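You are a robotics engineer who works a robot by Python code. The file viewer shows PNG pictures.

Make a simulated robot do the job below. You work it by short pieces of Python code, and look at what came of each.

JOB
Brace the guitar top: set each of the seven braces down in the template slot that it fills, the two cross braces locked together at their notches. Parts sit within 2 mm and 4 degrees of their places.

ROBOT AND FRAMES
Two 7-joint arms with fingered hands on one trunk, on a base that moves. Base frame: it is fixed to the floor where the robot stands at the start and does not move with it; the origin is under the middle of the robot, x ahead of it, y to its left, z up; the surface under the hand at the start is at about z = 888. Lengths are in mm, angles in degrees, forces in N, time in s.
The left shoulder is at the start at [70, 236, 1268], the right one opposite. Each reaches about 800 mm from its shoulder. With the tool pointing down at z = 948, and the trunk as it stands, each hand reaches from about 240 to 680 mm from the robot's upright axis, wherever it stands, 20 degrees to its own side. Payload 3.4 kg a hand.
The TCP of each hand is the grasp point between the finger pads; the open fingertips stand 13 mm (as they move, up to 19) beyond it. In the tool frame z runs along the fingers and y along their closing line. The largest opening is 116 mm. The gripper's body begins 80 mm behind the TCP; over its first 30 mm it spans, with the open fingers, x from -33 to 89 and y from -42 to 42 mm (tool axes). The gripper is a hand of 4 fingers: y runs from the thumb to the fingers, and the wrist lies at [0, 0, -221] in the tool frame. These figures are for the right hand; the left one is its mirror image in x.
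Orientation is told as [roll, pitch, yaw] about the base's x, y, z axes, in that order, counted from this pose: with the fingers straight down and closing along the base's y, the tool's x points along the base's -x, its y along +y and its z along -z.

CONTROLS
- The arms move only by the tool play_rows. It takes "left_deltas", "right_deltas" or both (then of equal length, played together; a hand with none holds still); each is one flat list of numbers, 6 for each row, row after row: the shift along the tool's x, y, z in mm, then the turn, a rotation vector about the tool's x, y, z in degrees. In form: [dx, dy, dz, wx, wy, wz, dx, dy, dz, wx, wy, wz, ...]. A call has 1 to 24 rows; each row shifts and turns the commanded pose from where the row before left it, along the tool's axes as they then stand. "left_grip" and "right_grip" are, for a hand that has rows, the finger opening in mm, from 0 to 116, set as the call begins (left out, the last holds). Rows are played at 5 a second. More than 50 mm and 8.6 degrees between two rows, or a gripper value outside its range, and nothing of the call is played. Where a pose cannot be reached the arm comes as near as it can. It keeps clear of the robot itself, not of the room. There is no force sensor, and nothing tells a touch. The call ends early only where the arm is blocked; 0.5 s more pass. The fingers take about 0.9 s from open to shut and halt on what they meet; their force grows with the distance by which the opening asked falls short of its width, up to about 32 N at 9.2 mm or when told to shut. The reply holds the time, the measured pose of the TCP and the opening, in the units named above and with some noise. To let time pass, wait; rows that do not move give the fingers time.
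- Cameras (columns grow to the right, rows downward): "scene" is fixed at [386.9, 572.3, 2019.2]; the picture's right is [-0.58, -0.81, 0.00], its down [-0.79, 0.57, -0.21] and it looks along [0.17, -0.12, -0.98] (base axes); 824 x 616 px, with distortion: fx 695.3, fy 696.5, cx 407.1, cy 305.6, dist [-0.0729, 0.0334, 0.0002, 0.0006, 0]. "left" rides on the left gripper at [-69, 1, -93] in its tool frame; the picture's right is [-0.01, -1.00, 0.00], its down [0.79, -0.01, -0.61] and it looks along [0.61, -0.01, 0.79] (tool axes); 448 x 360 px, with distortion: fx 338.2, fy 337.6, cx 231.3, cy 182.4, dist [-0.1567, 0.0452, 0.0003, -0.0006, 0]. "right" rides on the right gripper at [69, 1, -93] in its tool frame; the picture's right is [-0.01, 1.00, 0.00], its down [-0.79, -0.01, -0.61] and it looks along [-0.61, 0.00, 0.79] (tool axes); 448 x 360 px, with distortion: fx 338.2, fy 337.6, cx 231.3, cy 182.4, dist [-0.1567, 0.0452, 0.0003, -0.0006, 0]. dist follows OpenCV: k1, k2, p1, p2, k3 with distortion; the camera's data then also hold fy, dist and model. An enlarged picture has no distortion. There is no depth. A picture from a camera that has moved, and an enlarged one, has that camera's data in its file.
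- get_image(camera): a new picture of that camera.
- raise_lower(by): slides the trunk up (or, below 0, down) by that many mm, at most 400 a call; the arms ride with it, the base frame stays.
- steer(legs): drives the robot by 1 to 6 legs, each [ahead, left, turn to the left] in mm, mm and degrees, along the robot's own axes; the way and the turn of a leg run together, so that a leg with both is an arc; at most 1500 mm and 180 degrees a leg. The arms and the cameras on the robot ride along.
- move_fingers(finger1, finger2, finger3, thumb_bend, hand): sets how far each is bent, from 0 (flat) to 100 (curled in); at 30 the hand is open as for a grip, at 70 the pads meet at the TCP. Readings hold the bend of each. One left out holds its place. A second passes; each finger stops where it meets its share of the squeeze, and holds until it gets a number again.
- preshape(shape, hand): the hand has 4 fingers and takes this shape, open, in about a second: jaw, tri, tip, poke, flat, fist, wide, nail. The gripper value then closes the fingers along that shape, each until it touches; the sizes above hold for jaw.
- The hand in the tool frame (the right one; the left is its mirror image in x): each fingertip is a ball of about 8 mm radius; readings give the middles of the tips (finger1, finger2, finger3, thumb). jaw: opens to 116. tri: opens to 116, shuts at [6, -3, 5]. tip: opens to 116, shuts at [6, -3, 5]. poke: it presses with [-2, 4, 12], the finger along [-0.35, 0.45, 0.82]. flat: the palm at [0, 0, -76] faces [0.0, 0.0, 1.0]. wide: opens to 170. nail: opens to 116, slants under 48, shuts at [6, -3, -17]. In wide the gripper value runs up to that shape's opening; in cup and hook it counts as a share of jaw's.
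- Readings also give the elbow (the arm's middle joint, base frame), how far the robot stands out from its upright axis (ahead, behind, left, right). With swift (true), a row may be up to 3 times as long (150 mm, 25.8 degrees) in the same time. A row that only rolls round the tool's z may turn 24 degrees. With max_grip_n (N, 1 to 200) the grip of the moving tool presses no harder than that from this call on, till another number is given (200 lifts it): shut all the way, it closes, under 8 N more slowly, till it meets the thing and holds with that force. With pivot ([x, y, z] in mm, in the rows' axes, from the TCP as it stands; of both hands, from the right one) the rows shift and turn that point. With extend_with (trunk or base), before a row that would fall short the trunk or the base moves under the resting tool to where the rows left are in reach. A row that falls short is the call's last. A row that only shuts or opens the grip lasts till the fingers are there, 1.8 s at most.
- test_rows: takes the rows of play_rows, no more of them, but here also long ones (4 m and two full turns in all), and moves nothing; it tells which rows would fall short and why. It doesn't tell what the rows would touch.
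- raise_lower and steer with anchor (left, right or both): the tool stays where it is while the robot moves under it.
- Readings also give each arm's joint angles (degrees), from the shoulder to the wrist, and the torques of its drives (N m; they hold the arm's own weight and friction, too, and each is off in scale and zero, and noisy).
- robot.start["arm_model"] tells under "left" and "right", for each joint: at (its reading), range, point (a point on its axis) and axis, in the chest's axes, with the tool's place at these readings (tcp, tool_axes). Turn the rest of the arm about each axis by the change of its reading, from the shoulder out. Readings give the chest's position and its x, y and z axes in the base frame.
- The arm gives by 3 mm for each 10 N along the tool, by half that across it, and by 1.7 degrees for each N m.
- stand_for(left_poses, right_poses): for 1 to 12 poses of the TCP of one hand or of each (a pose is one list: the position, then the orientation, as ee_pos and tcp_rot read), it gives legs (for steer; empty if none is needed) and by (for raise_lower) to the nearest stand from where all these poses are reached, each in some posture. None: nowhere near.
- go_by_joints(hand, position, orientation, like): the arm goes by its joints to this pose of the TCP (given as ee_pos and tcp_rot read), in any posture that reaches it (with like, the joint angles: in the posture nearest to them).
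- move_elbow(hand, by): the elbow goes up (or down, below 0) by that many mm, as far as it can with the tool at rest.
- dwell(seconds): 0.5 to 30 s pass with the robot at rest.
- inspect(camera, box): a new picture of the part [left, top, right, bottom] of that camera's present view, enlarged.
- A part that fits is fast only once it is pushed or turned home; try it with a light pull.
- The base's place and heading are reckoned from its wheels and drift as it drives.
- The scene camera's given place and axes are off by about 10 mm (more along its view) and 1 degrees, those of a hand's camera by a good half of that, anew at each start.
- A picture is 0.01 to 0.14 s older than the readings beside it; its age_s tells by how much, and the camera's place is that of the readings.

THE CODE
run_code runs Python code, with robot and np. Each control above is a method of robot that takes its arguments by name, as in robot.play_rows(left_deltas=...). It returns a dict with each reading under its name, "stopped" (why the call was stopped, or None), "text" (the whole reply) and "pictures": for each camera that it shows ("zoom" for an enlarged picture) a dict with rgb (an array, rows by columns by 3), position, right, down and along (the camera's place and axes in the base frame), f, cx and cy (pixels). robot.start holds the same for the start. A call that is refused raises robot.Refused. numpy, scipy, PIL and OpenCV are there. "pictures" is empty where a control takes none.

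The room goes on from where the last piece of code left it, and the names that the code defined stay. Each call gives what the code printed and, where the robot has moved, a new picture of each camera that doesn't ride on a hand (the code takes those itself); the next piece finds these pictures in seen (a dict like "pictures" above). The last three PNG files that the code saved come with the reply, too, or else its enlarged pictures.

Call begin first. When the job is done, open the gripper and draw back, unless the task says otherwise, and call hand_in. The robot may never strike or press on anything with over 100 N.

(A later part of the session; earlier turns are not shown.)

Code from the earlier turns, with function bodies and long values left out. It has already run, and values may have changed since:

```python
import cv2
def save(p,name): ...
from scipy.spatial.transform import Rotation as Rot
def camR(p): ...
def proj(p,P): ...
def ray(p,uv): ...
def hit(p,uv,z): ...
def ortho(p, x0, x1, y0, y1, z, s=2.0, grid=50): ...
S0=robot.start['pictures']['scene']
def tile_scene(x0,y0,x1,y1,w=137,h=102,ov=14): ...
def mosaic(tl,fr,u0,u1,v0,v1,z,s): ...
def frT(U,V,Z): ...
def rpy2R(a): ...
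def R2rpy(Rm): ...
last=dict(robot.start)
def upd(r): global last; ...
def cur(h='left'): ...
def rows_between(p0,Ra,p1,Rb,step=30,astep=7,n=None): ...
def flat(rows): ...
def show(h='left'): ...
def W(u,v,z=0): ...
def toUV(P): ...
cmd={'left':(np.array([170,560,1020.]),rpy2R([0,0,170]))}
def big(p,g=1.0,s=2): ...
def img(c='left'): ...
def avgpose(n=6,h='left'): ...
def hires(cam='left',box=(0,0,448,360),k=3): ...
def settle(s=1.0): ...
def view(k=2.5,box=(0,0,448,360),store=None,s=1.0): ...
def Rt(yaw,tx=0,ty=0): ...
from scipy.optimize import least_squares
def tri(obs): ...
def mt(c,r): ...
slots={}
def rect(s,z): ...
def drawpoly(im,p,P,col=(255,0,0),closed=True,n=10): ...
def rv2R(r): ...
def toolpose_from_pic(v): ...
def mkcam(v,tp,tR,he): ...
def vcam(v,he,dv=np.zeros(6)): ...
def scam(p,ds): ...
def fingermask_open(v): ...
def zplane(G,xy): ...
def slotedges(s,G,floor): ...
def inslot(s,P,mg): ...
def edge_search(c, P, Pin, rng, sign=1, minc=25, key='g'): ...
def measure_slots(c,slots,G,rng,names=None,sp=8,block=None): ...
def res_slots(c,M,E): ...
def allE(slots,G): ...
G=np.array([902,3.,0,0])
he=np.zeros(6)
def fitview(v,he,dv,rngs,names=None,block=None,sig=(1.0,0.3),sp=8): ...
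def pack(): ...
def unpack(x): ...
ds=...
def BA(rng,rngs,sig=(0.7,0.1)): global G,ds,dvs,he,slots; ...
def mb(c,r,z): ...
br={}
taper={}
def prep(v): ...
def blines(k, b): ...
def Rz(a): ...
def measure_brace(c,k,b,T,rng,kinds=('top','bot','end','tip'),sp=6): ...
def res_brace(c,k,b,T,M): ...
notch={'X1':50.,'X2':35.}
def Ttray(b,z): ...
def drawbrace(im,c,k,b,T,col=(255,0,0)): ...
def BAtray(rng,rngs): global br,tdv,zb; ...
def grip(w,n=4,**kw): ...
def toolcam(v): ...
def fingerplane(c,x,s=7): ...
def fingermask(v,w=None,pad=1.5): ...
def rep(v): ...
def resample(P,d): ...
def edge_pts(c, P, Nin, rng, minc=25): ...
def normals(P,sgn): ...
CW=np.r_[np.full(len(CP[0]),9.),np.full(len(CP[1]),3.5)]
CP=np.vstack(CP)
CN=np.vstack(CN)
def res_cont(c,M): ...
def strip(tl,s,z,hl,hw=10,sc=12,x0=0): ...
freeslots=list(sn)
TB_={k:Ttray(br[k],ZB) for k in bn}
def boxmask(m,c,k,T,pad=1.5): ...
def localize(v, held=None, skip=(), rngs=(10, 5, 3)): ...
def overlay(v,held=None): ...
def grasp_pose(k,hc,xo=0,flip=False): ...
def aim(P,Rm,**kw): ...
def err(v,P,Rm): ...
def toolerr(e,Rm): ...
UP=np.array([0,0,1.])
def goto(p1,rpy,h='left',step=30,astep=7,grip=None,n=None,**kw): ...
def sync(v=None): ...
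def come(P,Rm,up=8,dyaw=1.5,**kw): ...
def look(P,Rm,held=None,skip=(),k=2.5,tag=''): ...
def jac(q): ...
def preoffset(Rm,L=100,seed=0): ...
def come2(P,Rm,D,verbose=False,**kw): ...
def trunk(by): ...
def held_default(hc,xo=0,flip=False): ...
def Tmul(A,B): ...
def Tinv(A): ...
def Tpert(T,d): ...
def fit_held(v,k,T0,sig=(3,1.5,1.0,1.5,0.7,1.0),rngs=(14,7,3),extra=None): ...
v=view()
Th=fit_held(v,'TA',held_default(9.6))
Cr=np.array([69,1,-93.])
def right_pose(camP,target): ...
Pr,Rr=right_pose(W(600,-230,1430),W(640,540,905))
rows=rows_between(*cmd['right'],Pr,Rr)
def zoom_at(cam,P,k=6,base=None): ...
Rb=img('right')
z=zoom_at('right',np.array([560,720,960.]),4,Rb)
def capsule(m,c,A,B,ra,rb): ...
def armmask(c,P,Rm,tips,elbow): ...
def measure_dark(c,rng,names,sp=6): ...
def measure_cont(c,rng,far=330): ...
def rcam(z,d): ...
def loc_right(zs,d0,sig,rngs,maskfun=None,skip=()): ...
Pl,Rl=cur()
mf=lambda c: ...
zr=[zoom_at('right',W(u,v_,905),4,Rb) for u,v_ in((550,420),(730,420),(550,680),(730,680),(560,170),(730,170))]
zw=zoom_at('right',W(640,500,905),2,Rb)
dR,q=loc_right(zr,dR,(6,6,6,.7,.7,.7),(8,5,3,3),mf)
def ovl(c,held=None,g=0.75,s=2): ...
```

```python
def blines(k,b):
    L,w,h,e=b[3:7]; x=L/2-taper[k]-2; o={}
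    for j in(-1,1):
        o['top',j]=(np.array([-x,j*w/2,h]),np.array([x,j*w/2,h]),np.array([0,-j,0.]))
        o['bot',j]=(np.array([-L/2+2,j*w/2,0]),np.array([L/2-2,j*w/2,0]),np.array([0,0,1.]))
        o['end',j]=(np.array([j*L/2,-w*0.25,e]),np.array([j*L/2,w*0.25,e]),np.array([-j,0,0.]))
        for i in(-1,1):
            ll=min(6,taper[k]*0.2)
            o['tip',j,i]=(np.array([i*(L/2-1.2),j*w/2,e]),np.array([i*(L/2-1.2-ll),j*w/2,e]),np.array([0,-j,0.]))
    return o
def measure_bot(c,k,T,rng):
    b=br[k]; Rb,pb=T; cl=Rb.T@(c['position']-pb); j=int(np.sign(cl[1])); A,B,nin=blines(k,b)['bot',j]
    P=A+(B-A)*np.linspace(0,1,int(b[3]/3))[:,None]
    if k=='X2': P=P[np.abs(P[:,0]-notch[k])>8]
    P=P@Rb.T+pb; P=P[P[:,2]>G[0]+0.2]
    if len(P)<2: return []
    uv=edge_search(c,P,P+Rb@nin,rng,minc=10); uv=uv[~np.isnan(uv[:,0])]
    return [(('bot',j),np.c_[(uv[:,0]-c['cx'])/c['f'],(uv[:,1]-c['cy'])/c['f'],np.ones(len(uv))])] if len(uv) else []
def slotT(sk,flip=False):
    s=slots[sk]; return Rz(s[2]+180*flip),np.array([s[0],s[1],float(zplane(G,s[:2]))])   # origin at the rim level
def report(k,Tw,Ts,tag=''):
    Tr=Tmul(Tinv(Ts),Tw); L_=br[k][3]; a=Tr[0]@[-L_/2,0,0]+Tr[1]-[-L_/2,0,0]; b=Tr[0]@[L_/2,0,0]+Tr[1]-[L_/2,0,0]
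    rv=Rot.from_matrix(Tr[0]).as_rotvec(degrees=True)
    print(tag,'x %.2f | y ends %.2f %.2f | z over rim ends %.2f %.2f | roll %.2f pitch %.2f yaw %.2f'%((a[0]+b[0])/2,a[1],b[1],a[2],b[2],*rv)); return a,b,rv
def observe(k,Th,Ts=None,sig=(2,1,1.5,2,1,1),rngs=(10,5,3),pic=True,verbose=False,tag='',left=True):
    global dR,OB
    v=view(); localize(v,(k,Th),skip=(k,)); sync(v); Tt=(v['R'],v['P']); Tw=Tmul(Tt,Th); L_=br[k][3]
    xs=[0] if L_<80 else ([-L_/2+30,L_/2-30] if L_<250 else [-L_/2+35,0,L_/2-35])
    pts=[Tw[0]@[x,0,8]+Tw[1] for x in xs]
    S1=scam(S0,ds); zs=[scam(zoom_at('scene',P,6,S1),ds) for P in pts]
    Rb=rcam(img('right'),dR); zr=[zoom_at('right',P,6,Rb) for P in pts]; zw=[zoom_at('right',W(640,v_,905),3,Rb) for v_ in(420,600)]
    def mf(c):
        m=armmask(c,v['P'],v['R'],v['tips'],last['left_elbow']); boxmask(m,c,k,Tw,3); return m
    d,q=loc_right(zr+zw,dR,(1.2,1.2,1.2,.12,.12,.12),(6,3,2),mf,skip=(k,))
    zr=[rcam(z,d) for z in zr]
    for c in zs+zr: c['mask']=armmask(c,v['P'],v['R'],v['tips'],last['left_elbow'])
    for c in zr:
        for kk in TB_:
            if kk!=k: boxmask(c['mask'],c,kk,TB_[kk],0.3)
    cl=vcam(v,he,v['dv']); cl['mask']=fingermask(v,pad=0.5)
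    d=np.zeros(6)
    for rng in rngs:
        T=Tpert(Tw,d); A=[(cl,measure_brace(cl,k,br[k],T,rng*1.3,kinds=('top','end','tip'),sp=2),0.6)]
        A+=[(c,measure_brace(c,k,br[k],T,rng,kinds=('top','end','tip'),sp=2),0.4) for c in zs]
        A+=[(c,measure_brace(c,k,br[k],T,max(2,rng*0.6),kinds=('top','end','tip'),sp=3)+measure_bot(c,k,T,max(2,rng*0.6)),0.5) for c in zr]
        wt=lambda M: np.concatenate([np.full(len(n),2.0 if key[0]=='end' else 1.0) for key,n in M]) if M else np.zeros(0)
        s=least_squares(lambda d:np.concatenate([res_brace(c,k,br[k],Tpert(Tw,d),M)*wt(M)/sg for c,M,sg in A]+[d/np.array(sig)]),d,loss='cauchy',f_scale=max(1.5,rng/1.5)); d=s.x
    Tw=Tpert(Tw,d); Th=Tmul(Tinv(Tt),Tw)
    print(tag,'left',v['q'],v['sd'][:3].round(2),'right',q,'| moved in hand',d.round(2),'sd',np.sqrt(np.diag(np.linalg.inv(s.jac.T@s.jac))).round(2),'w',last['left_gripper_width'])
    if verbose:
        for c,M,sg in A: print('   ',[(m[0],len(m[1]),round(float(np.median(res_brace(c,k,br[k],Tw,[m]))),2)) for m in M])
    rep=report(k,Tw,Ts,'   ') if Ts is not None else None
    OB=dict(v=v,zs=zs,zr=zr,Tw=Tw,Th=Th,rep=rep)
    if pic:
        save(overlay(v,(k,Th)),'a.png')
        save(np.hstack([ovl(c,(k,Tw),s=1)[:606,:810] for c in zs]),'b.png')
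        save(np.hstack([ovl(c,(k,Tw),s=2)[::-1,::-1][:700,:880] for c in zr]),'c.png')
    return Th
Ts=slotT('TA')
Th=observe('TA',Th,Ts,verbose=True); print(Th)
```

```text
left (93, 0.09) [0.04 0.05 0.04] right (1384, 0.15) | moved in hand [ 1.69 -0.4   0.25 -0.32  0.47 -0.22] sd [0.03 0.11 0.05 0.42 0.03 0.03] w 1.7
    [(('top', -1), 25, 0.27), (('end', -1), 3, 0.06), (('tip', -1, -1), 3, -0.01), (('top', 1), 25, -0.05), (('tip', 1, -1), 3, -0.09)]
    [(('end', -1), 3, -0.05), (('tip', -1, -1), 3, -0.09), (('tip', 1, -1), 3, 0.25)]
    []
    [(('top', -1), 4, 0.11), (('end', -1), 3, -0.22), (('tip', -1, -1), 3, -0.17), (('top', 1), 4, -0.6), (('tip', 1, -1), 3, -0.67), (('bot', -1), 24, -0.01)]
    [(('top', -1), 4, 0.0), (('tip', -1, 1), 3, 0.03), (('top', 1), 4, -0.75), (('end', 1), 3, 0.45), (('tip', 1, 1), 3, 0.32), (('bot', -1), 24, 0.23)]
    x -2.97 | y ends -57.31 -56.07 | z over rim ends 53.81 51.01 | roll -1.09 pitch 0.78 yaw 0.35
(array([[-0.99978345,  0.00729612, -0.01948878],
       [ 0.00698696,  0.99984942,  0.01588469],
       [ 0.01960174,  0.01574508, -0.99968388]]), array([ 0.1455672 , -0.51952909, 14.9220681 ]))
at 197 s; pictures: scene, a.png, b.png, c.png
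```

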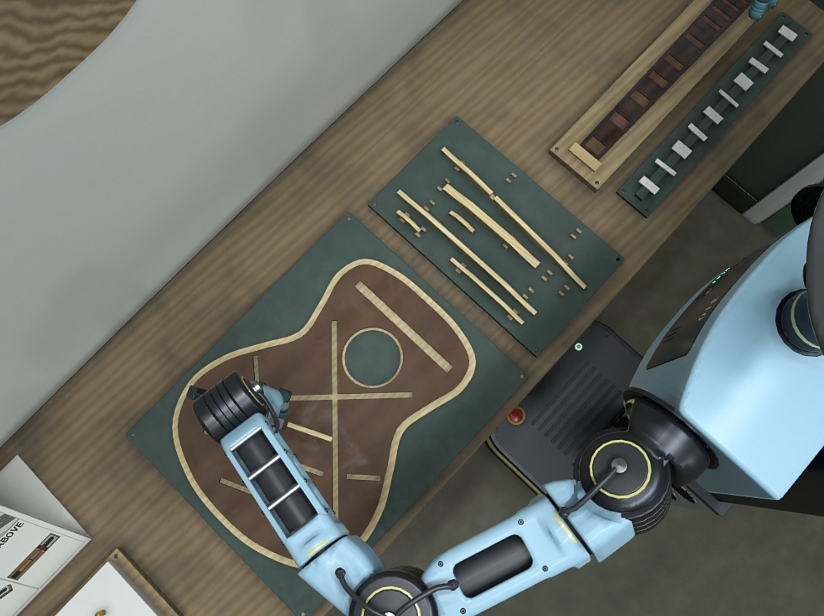

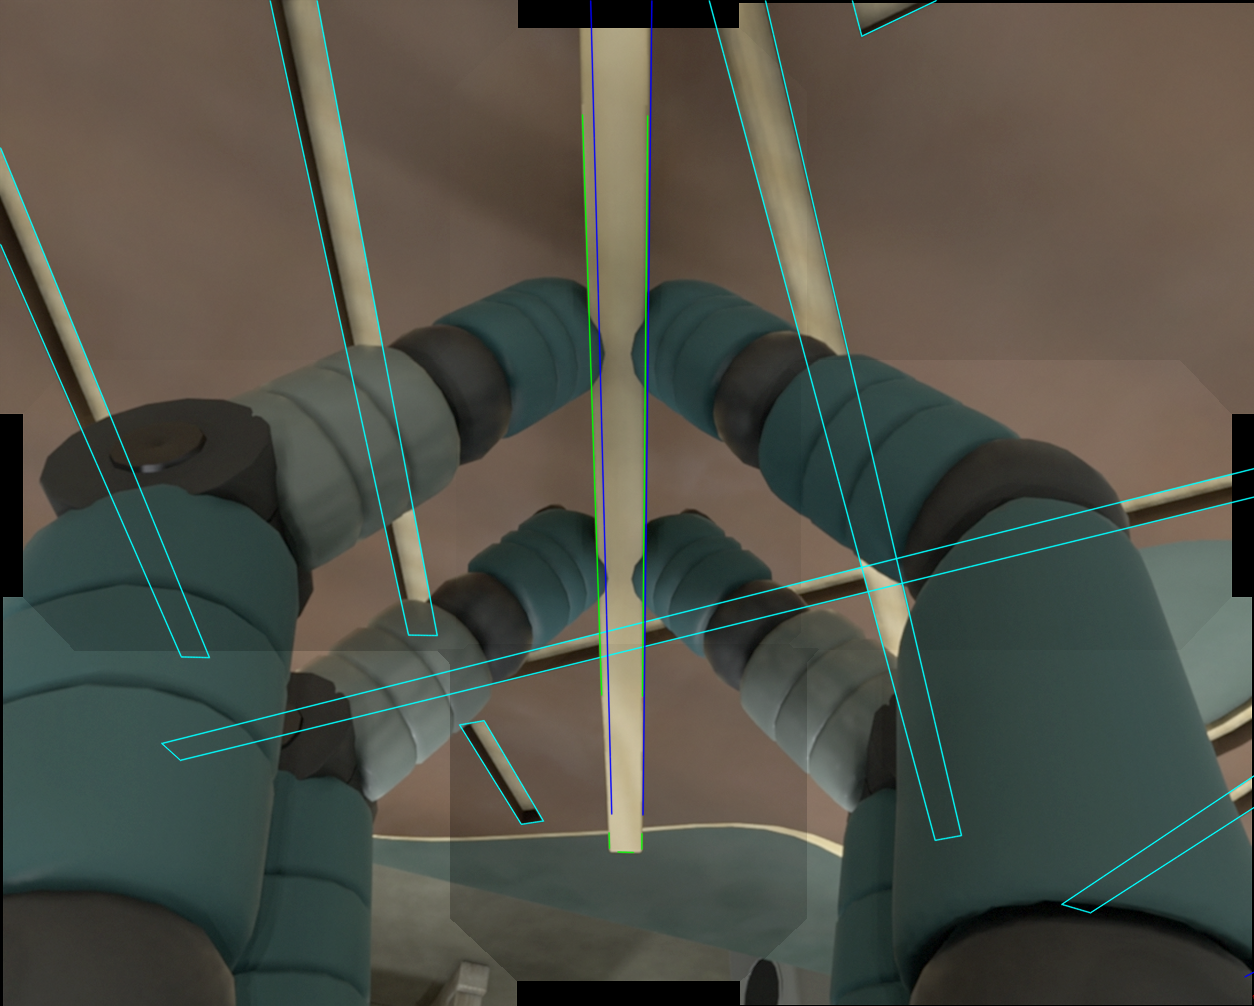

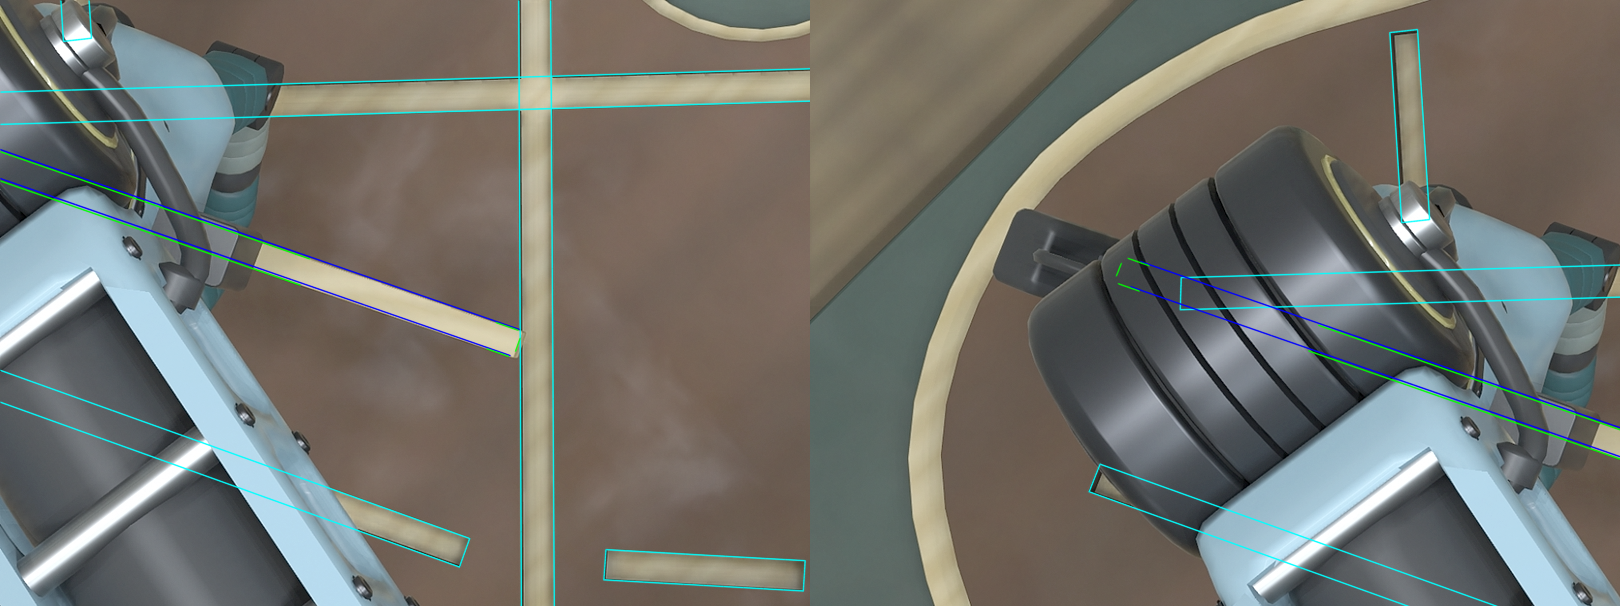

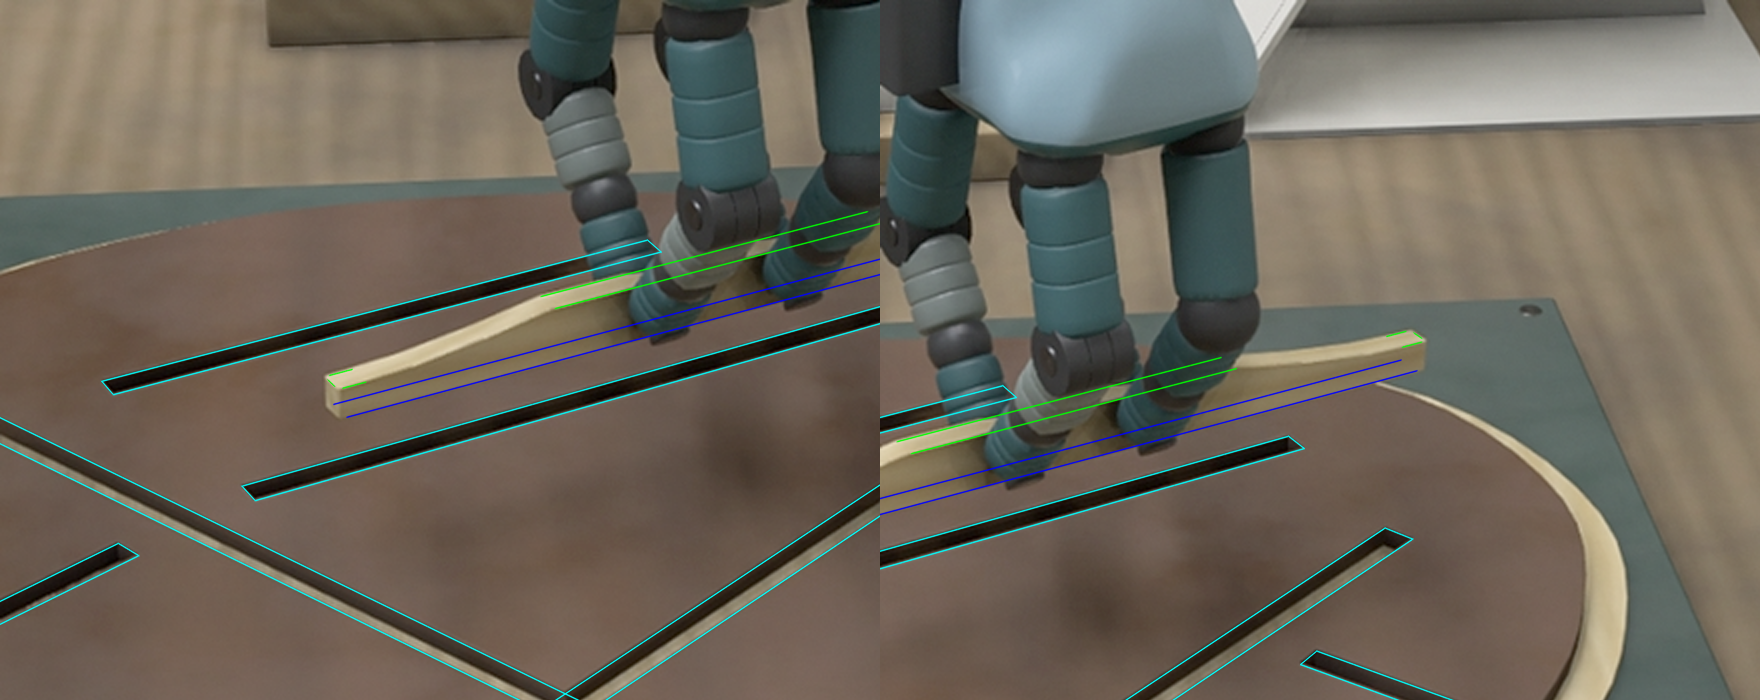

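```python
def target(Ts,Th,z,x=0,y=0,pitch=0,yaw=0):
    T=Tmul(Tpert(Ts,np.array([x,y,z,0,pitch,yaw],float)),Tinv(Th)); return T[1],T[0]
def quick(k,Th,Ts,tag='',kk=2):
    v=view(k=kk,s=0.6); localize(v,(k,Th),skip=(k,)); sync(v); Tw=Tmul((v['R'],v['P']),Th)
    return v,report(k,Tw,Ts,tag+str(v['q'])+str(v['sd'][:3].round(2)))
P,Rm=target(Ts,Th,25); goto(P,Rm,step=12); v,_=quick('TA',Th,Ts)
D,dq=preoffset(Rm); print(D.round(1),dq)
for i in range(5):
    P,Rm=target(Ts,Th,6); come2(P,Rm,D); v,_=quick('TA',Th,Ts)
```

```text
(102, 0.1)[0.09 0.08 0.03] x 1.49 | y ends 0.22 -0.23 | z over rim ends 25.53 24.86 | roll 0.01 pitch 0.19 yaw -0.13
[11.8  9.9 14.5 -1.4 -0.7 -1.2] [ 1.89 -1.9   1.47 -4.76  1.74  2.62 -4.74]
(79, 0.15)[0.15 0.14 0.05] x 0.12 | y ends -0.57 -0.12 | z over rim ends 6.60 5.64 | roll -0.47 pitch 0.27 yaw 0.13
(80, 0.14)[0.15 0.13 0.05] x -0.85 | y ends -0.06 -0.72 | z over rim ends 5.58 6.13 | roll -0.02 pitch -0.15 yaw -0.18
(78, 0.15)[0.13 0.12 0.04] x 0.22 | y ends -0.79 -0.11 | z over rim ends 6.01 6.40 | roll 0.19 pitch -0.11 yaw 0.19
(78, 0.14)[0.04 0.04 0.02] x 1.09 | y ends -0.60 -1.05 | z over rim ends 6.18 5.80 | roll -0.20 pitch 0.11 yaw -0.13
(73, 0.14)[0.12 0.12 0.04] x -1.74 | y ends 1.15 1.14 | z over rim ends 6.43 6.59 | roll -0.00 pitch -0.04 yaw -0.00
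at 216 s; pictures: scene, 747_zoom.png, 748_zoom.png, 749_zoom.png
```

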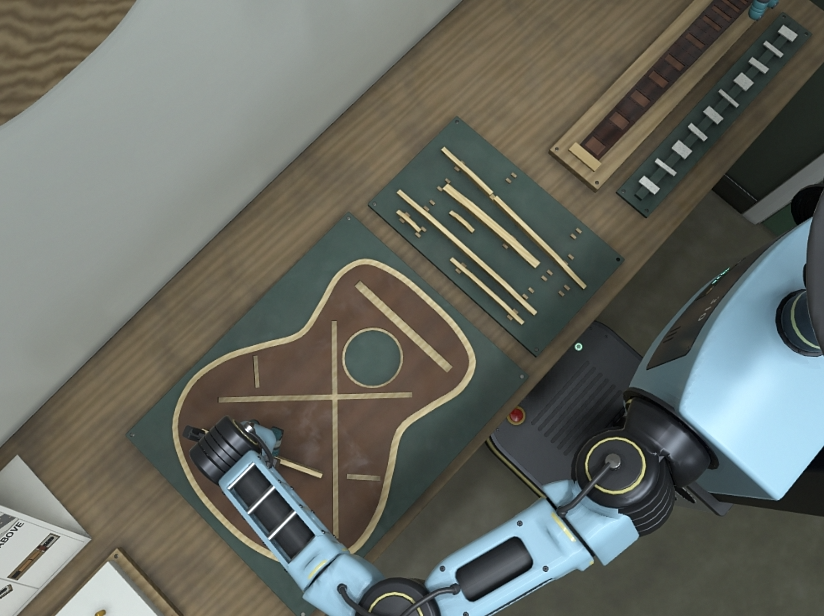

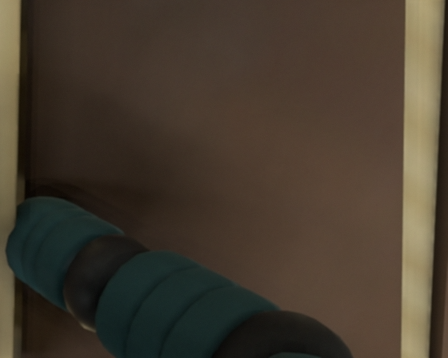

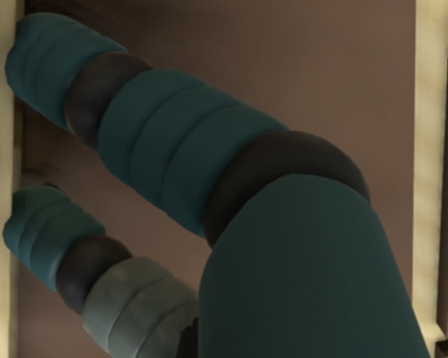

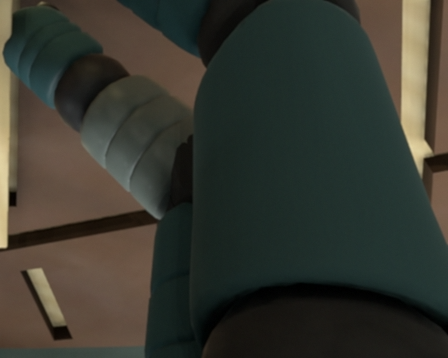

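```python
def nudge(dp,dr=(0,0,0),n=1):
    p,Rm=cmd['left']; return goto(p+np.array(dp,float),rv2R(np.array(dr,float))@Rm,n=n)
def creep(k,Th,Ts,P,Rm,nmax=10,tol=(0.3,0.25),gain=0.6,v=None,okfun=None,mx=0.8):
    for i in range(nmax+1):
        if v is None: v,rp=quick(k,Th,Ts,'%d '%i)
        else: rp=report(k,Tmul((v['R'],v['P']),Th),Ts)
        a,b,rv=rp
        if (okfun(a,b,rv) if okfun else (abs(a[0]+b[0])/2<tol[0] and max(abs(a[1]),abs(b[1]))<tol[1])): return v,True
        if i==nmax: break
        e=err(v,P,Rm); nudge(np.clip(-gain*e[:3],-mx,mx),np.clip(-gain*e[3:],-0.3,0.3)); v=None
    return v,False
P,Rm=target(Ts,Th,6); v,ok=creep('TA',Th,Ts,P,Rm,10,v=v); print(ok)
```

```text
x -1.74 | y ends 1.15 1.14 | z over rim ends 6.43 6.59 | roll -0.00 pitch -0.04 yaw -0.00
1 (74, 0.12)[0.13 0.12 0.04] x -0.34 | y ends 0.52 0.53 | z over rim ends 6.02 5.36 | roll 0.47 pitch 0.18 yaw 0.00
2 (80, 0.1)[0.12 0.12 0.05] x -0.14 | y ends 0.04 -0.01 | z over rim ends 5.89 5.75 | roll -0.03 pitch 0.04 yaw -0.01
True
at 218 s; pictures: scene, 770_zoom.png, 771_zoom.png, 772_zoom.png
```

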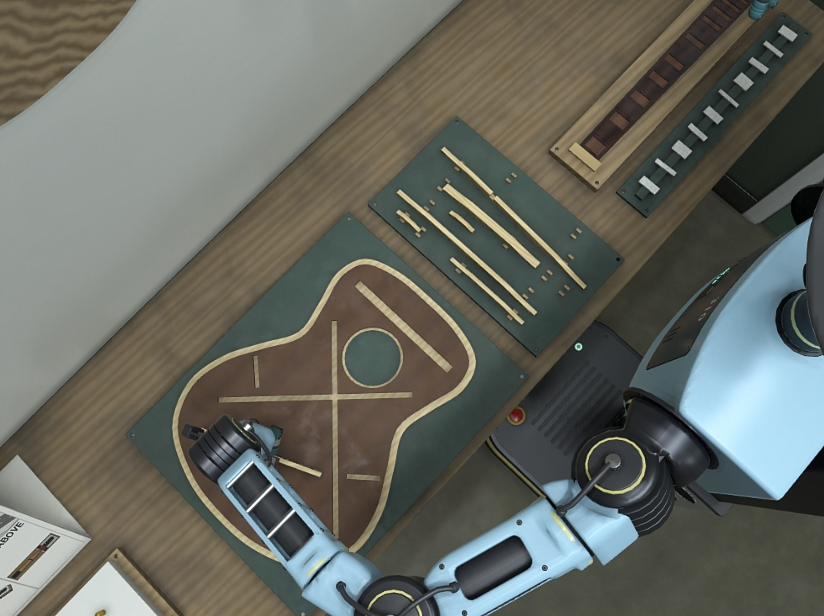

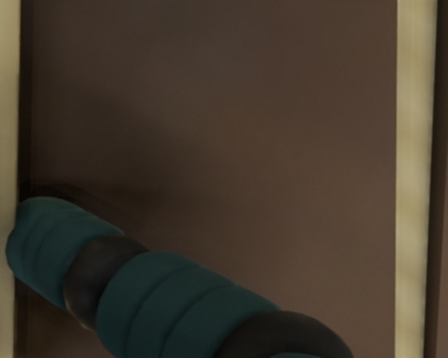

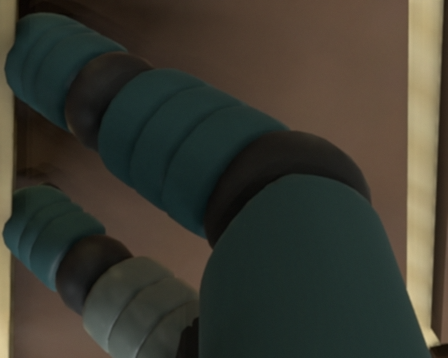

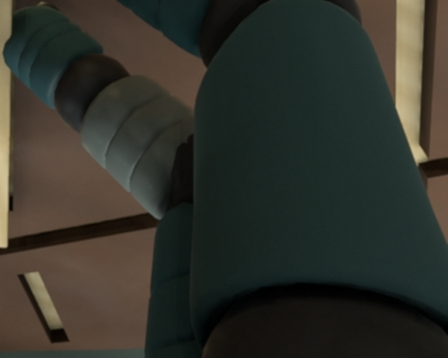

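```python
trunk(-4.5); Th=observe('TA',Th,Ts,sig=(0.5,0.5,0.5,1,0.3,0.3),rngs=(4,3),verbose=True)
```

```text
left (58, 0.08) [0.11 0.1  0.03] right (1355, 0.13) | moved in hand [ 0.23 -0.17 -0.01 -0.21 -0.08 -0.55] sd [0.05 0.09 0.05 0.39 0.03 0.02] w 2.2
    [(('top', -1), 25, 0.28), (('end', -1), 3, -0.24), (('tip', -1, -1), 3, -0.2), (('top', 1), 26, -0.19), (('tip', 1, -1), 3, -0.04)]
    [(('end', -1), 1, 0.15), (('tip', -1, -1), 2, -0.31)]
    []
    [(('top', -1), 4, 0.13), (('end', -1), 3, -0.22), (('tip', -1, -1), 3, -0.02), (('top', 1), 4, -0.48), (('tip', 1, -1), 3, -0.54), (('bot', -1), 33, 0.27)]
    [(('top', -1), 4, 0.01), (('tip', -1, 1), 3, 0.19), (('top', 1), 4, -0.65), (('end', 1), 3, 0.73), (('tip', 1, 1), 3, 0.58), (('bot', -1), 33, 0.15)]
    x 0.15 | y ends 1.67 -0.42 | z over rim ends 1.79 1.95 | roll -0.16 pitch -0.04 yaw -0.58
at 220 s; pictures: scene, a.png, b.png, c.png
```

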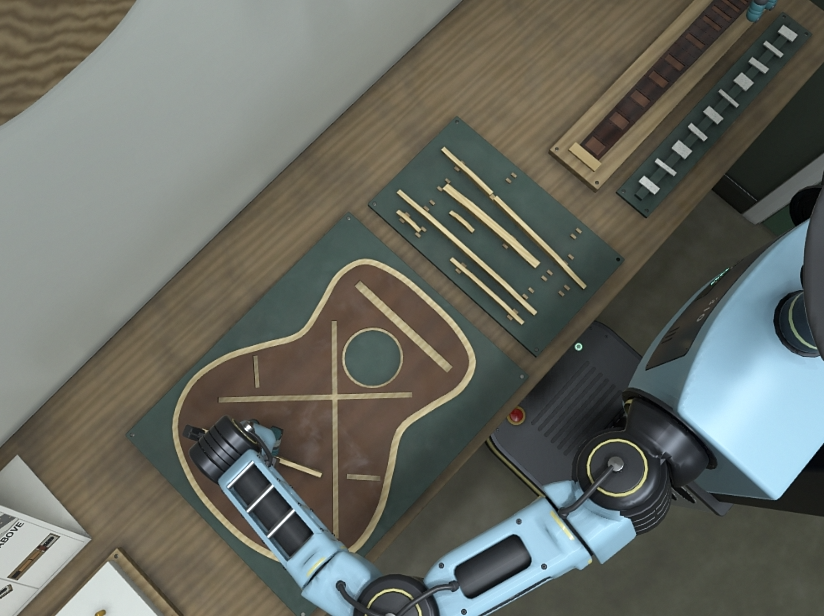

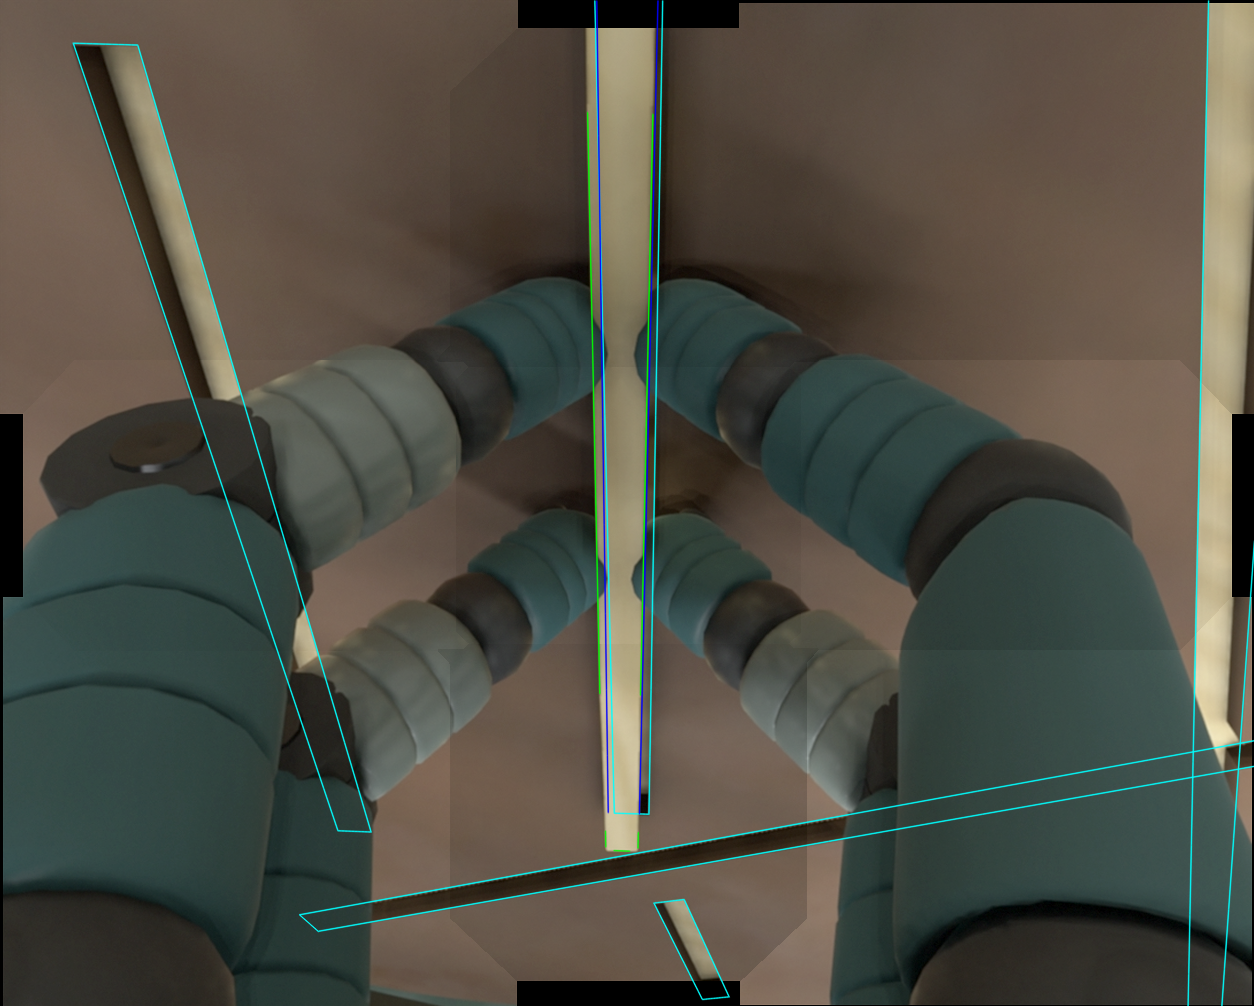

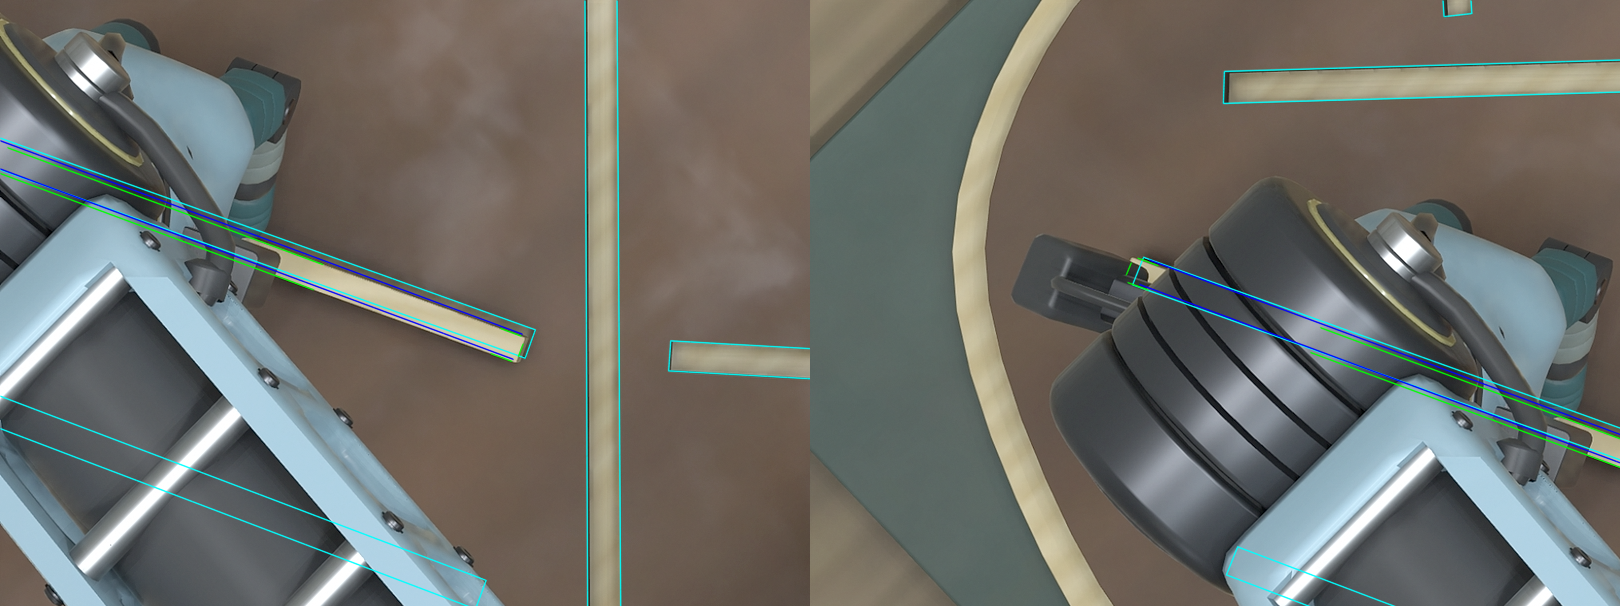

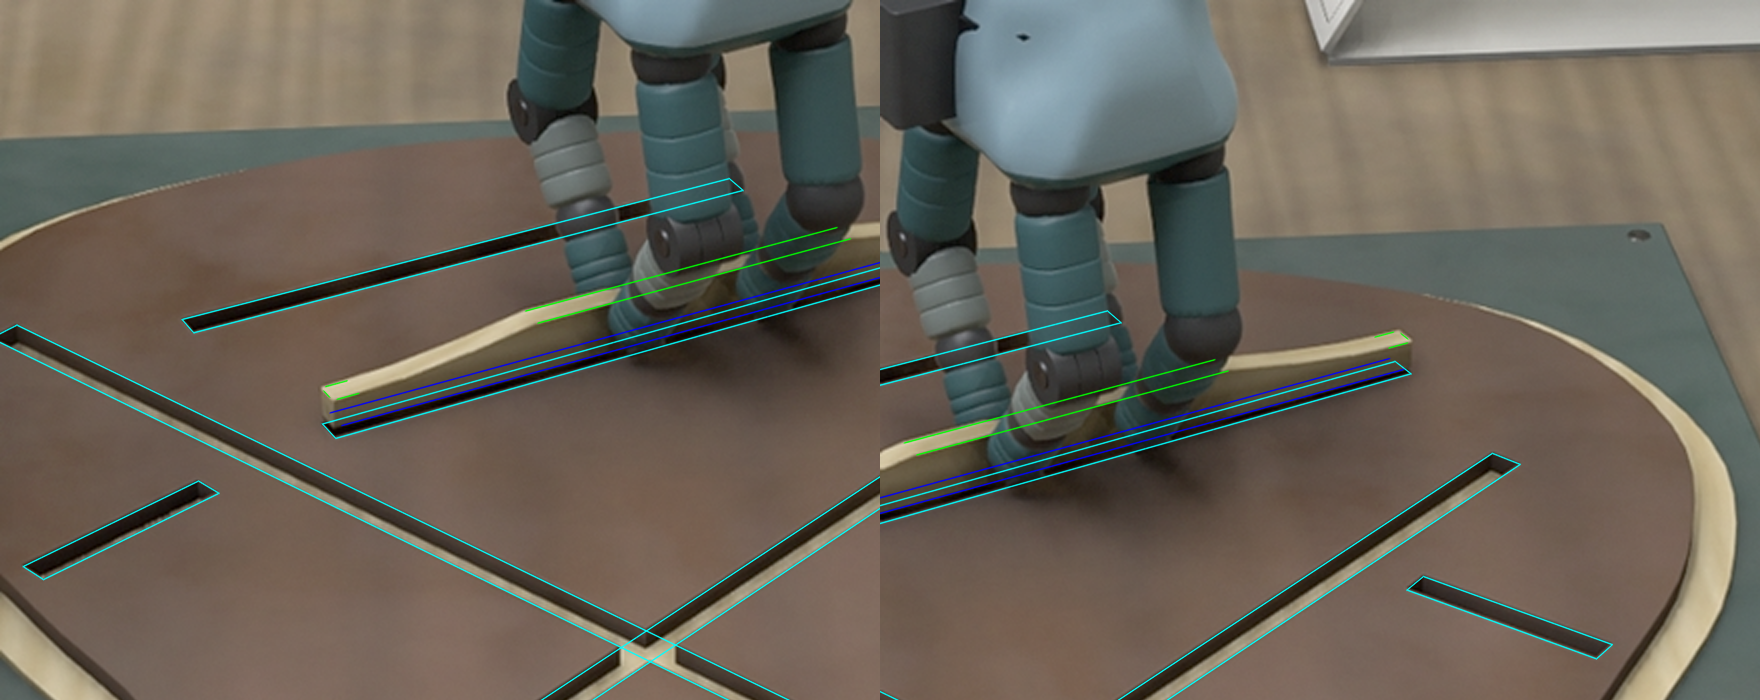

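```python
def fit_held(v,k,T0,sig=(0.1,0.7,0.1,0.1,0.03,0.7),rngs=(9,4,3),pr=False):
    prep(v); c=toolcam(v); c['mask']=fingermask(v,pad=0.5); d=np.zeros(6)
    for rng in rngs:
        M=measure_brace(c,k,br[k],Tpert(T0,d),rng,kinds=('top','end','tip'),sp=2)
        s=least_squares(lambda d:np.r_[res_brace(c,k,br[k],Tpert(T0,d),M)/0.6,d/np.array(sig)],d,loss='soft_l1',f_scale=max(1.5,rng/2)); d=s.x
    v['hd']=d; v['hq']=(len(s.fun)-6,round(float(np.median(np.abs(s.fun[:-6])))*0.6,2))
    if pr: print('held d',d.round(2),[(m[0],len(m[1])) for m in M],v['hq'])
    return Tpert(T0,d)
def quick(k,Ts,tag='',kk=2):
    global Th
    v=view(k=kk,s=0.5); Th=fit_held(v,k,Th); localize(v,(k,Th),skip=(k,)); sync(v); Tw=Tmul((v['R'],v['P']),Th); v['Tw']=Tw
    v['rp']=report(k,Tw,Ts,'%s %s sd%.2f hd[%.2f %.2f %.2f %.2f]%s'%(tag,v['q'],v['sd'][:2].max(),*v['hd'][[0,1,2,5]],v['hq'])); return v
def creep(k,Ts,tg,nmax=10,tol=(0.3,0.25),gain=0.6,v=None,okfun=None,mx=0.8,ztol=0.6):
    for i in range(nmax+1):
        if v is None: v=quick(k,Ts,'%d'%i)
        a,b,rv=v['rp']
        if (okfun(a,b,rv) if okfun else (abs((a[0]+b[0])/2-tg.get('x',0))<tol[0] and max(abs(a[1]),abs(b[1]))<tol[1] and abs((a[2]+b[2])/2-tg['z'])<ztol)): return v,True
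        if i==nmax: break
        P,Rm=target(Ts,Th,**tg); e=err(v,P,Rm); nudge(np.clip(-gain*e[:3],-mx,mx),np.clip(-gain*e[3:],-0.35,0.35)); v=None
    return v,False
v,ok=creep('TA',Ts,dict(z=0.9),10); print(ok); save(overlay(v,('TA',Th)),'a.png')
```

```text
0 (64, 0.16) sd0.13 hd[0.01 0.02 0.07 0.02](60, 0.3) x 0.02 | y ends 1.58 -0.33 | z over rim ends 1.94 2.07 | roll -0.20 pitch -0.04 yaw -0.54
1 (67, 0.14) sd0.15 hd[0.03 -0.01 0.06 -0.00](60, 0.37) x 0.73 | y ends -0.49 -0.57 | z over rim ends 1.31 1.04 | roll -0.15 pitch 0.08 yaw -0.02
2 (65, 0.13) sd0.13 hd[0.03 0.01 0.04 0.01](60, 0.33) x -0.09 | y ends -0.06 -0.10 | z over rim ends 0.70 1.94 | roll 0.02 pitch -0.35 yaw -0.01
True
at 222 s; pictures: scene, a.png
```

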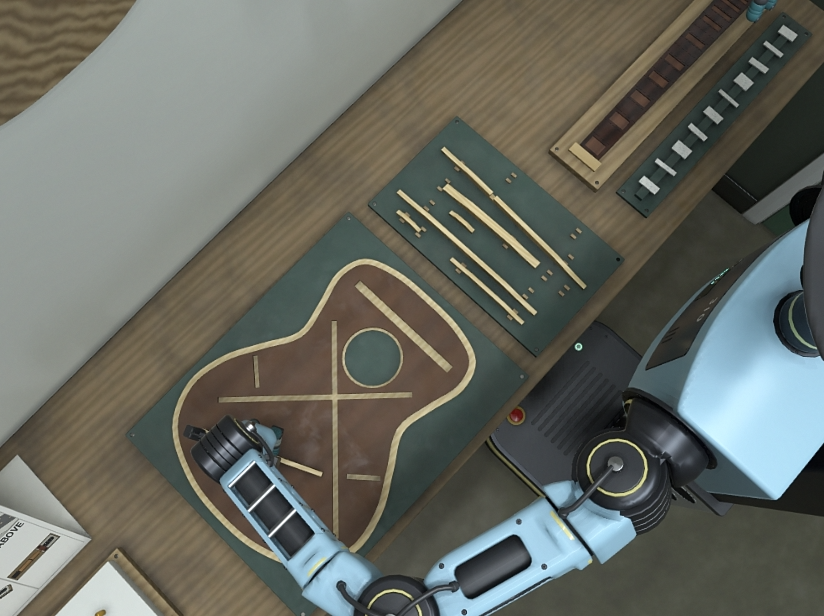

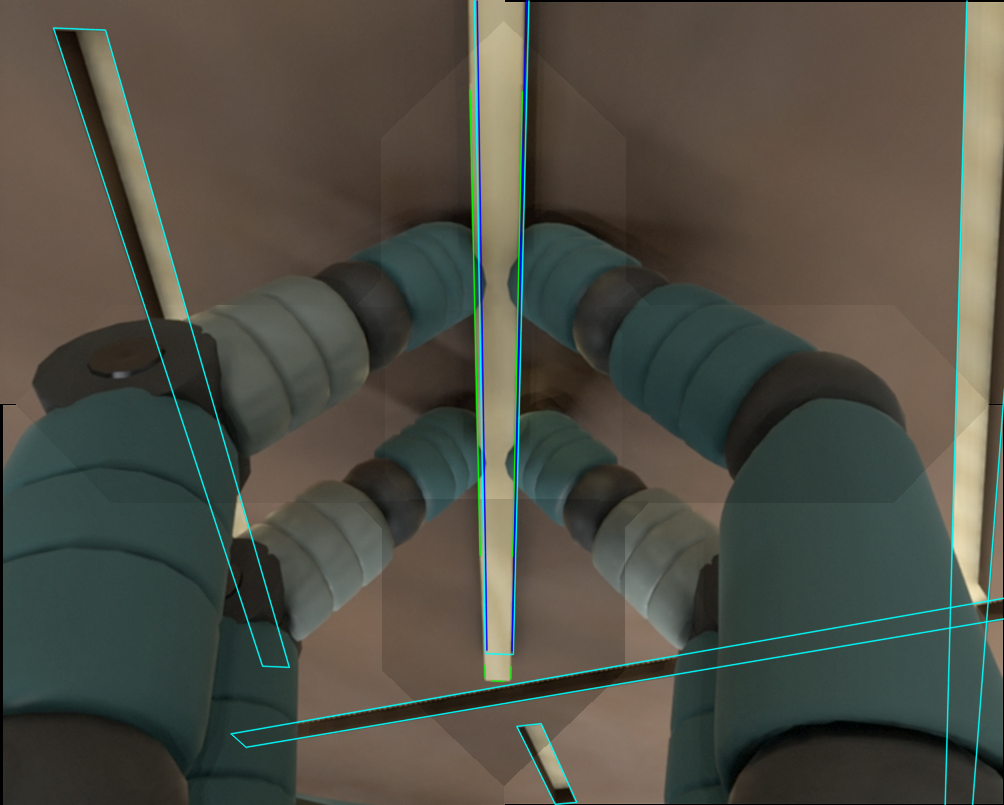

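```python
trunk(-1.6); v=quick('TA',Ts,'t1')
a,b,rv=v['rp']
if max(abs(a[1]),abs(b[1]))<0.5 and abs(a[0])<0.6:
    trunk(-1.6); v=quick('TA',Ts,'t2')
Th=observe('TA',Th,Ts,sig=(0.5,0.5,0.7,1,0.5,0.3),rngs=(5,3),verbose=True)
```

```text
t1 (58, 0.12) sd0.12 hd[0.25 0.02 -0.15 0.03](57, 0.42) x 0.47 | y ends -0.39 -0.37 | z over rim ends -1.39 0.32 | roll 0.05 pitch -0.48 yaw 0.01
t2 (58, 0.14) sd0.12 hd[0.17 0.06 -0.07 0.05](57, 0.49) x 0.71 | y ends -0.54 -0.37 | z over rim ends -1.64 0.14 | roll 0.16 pitch -0.50 yaw 0.05
 left (52, 0.1) [0.11 0.1  0.03] right (1364, 0.11) | moved in hand [-0.52  0.13  0.39  0.74 -0.54 -0.03] sd [0.05 0.11 0.05 0.44 0.03 0.02] w 2.4
    [(('top', -1), 24, 0.29), (('end', -1), 3, 0.05), (('tip', -1, -1), 3, -0.08), (('top', 1), 25, -0.32), (('tip', 1, -1), 3, 0.08)]
    [(('end', -1), 1, 0.13), (('tip', -1, -1), 2, 0.13)]
    []
    [(('top', -1), 4, 0.31), (('end', -1), 3, -0.26), (('tip', -1, -1), 3, 0.05), (('top', 1), 4, -0.08), (('tip', 1, -1), 3, -0.18)]
    [(('top', -1), 4, 0.16), (('tip', -1, 1), 3, -0.6), (('top', 1), 4, -0.2), (('end', 1), 3, 0.12), (('tip', 1, 1), 3, -0.41), (('bot', -1), 1, -1.34)]
    x 0.24 | y ends -0.35 -0.37 | z over rim ends -2.22 1.47 | roll 1.00 pitch -1.03 yaw 0.00
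at 226 s; pictures: scene, a.png, b.png, c.png
```

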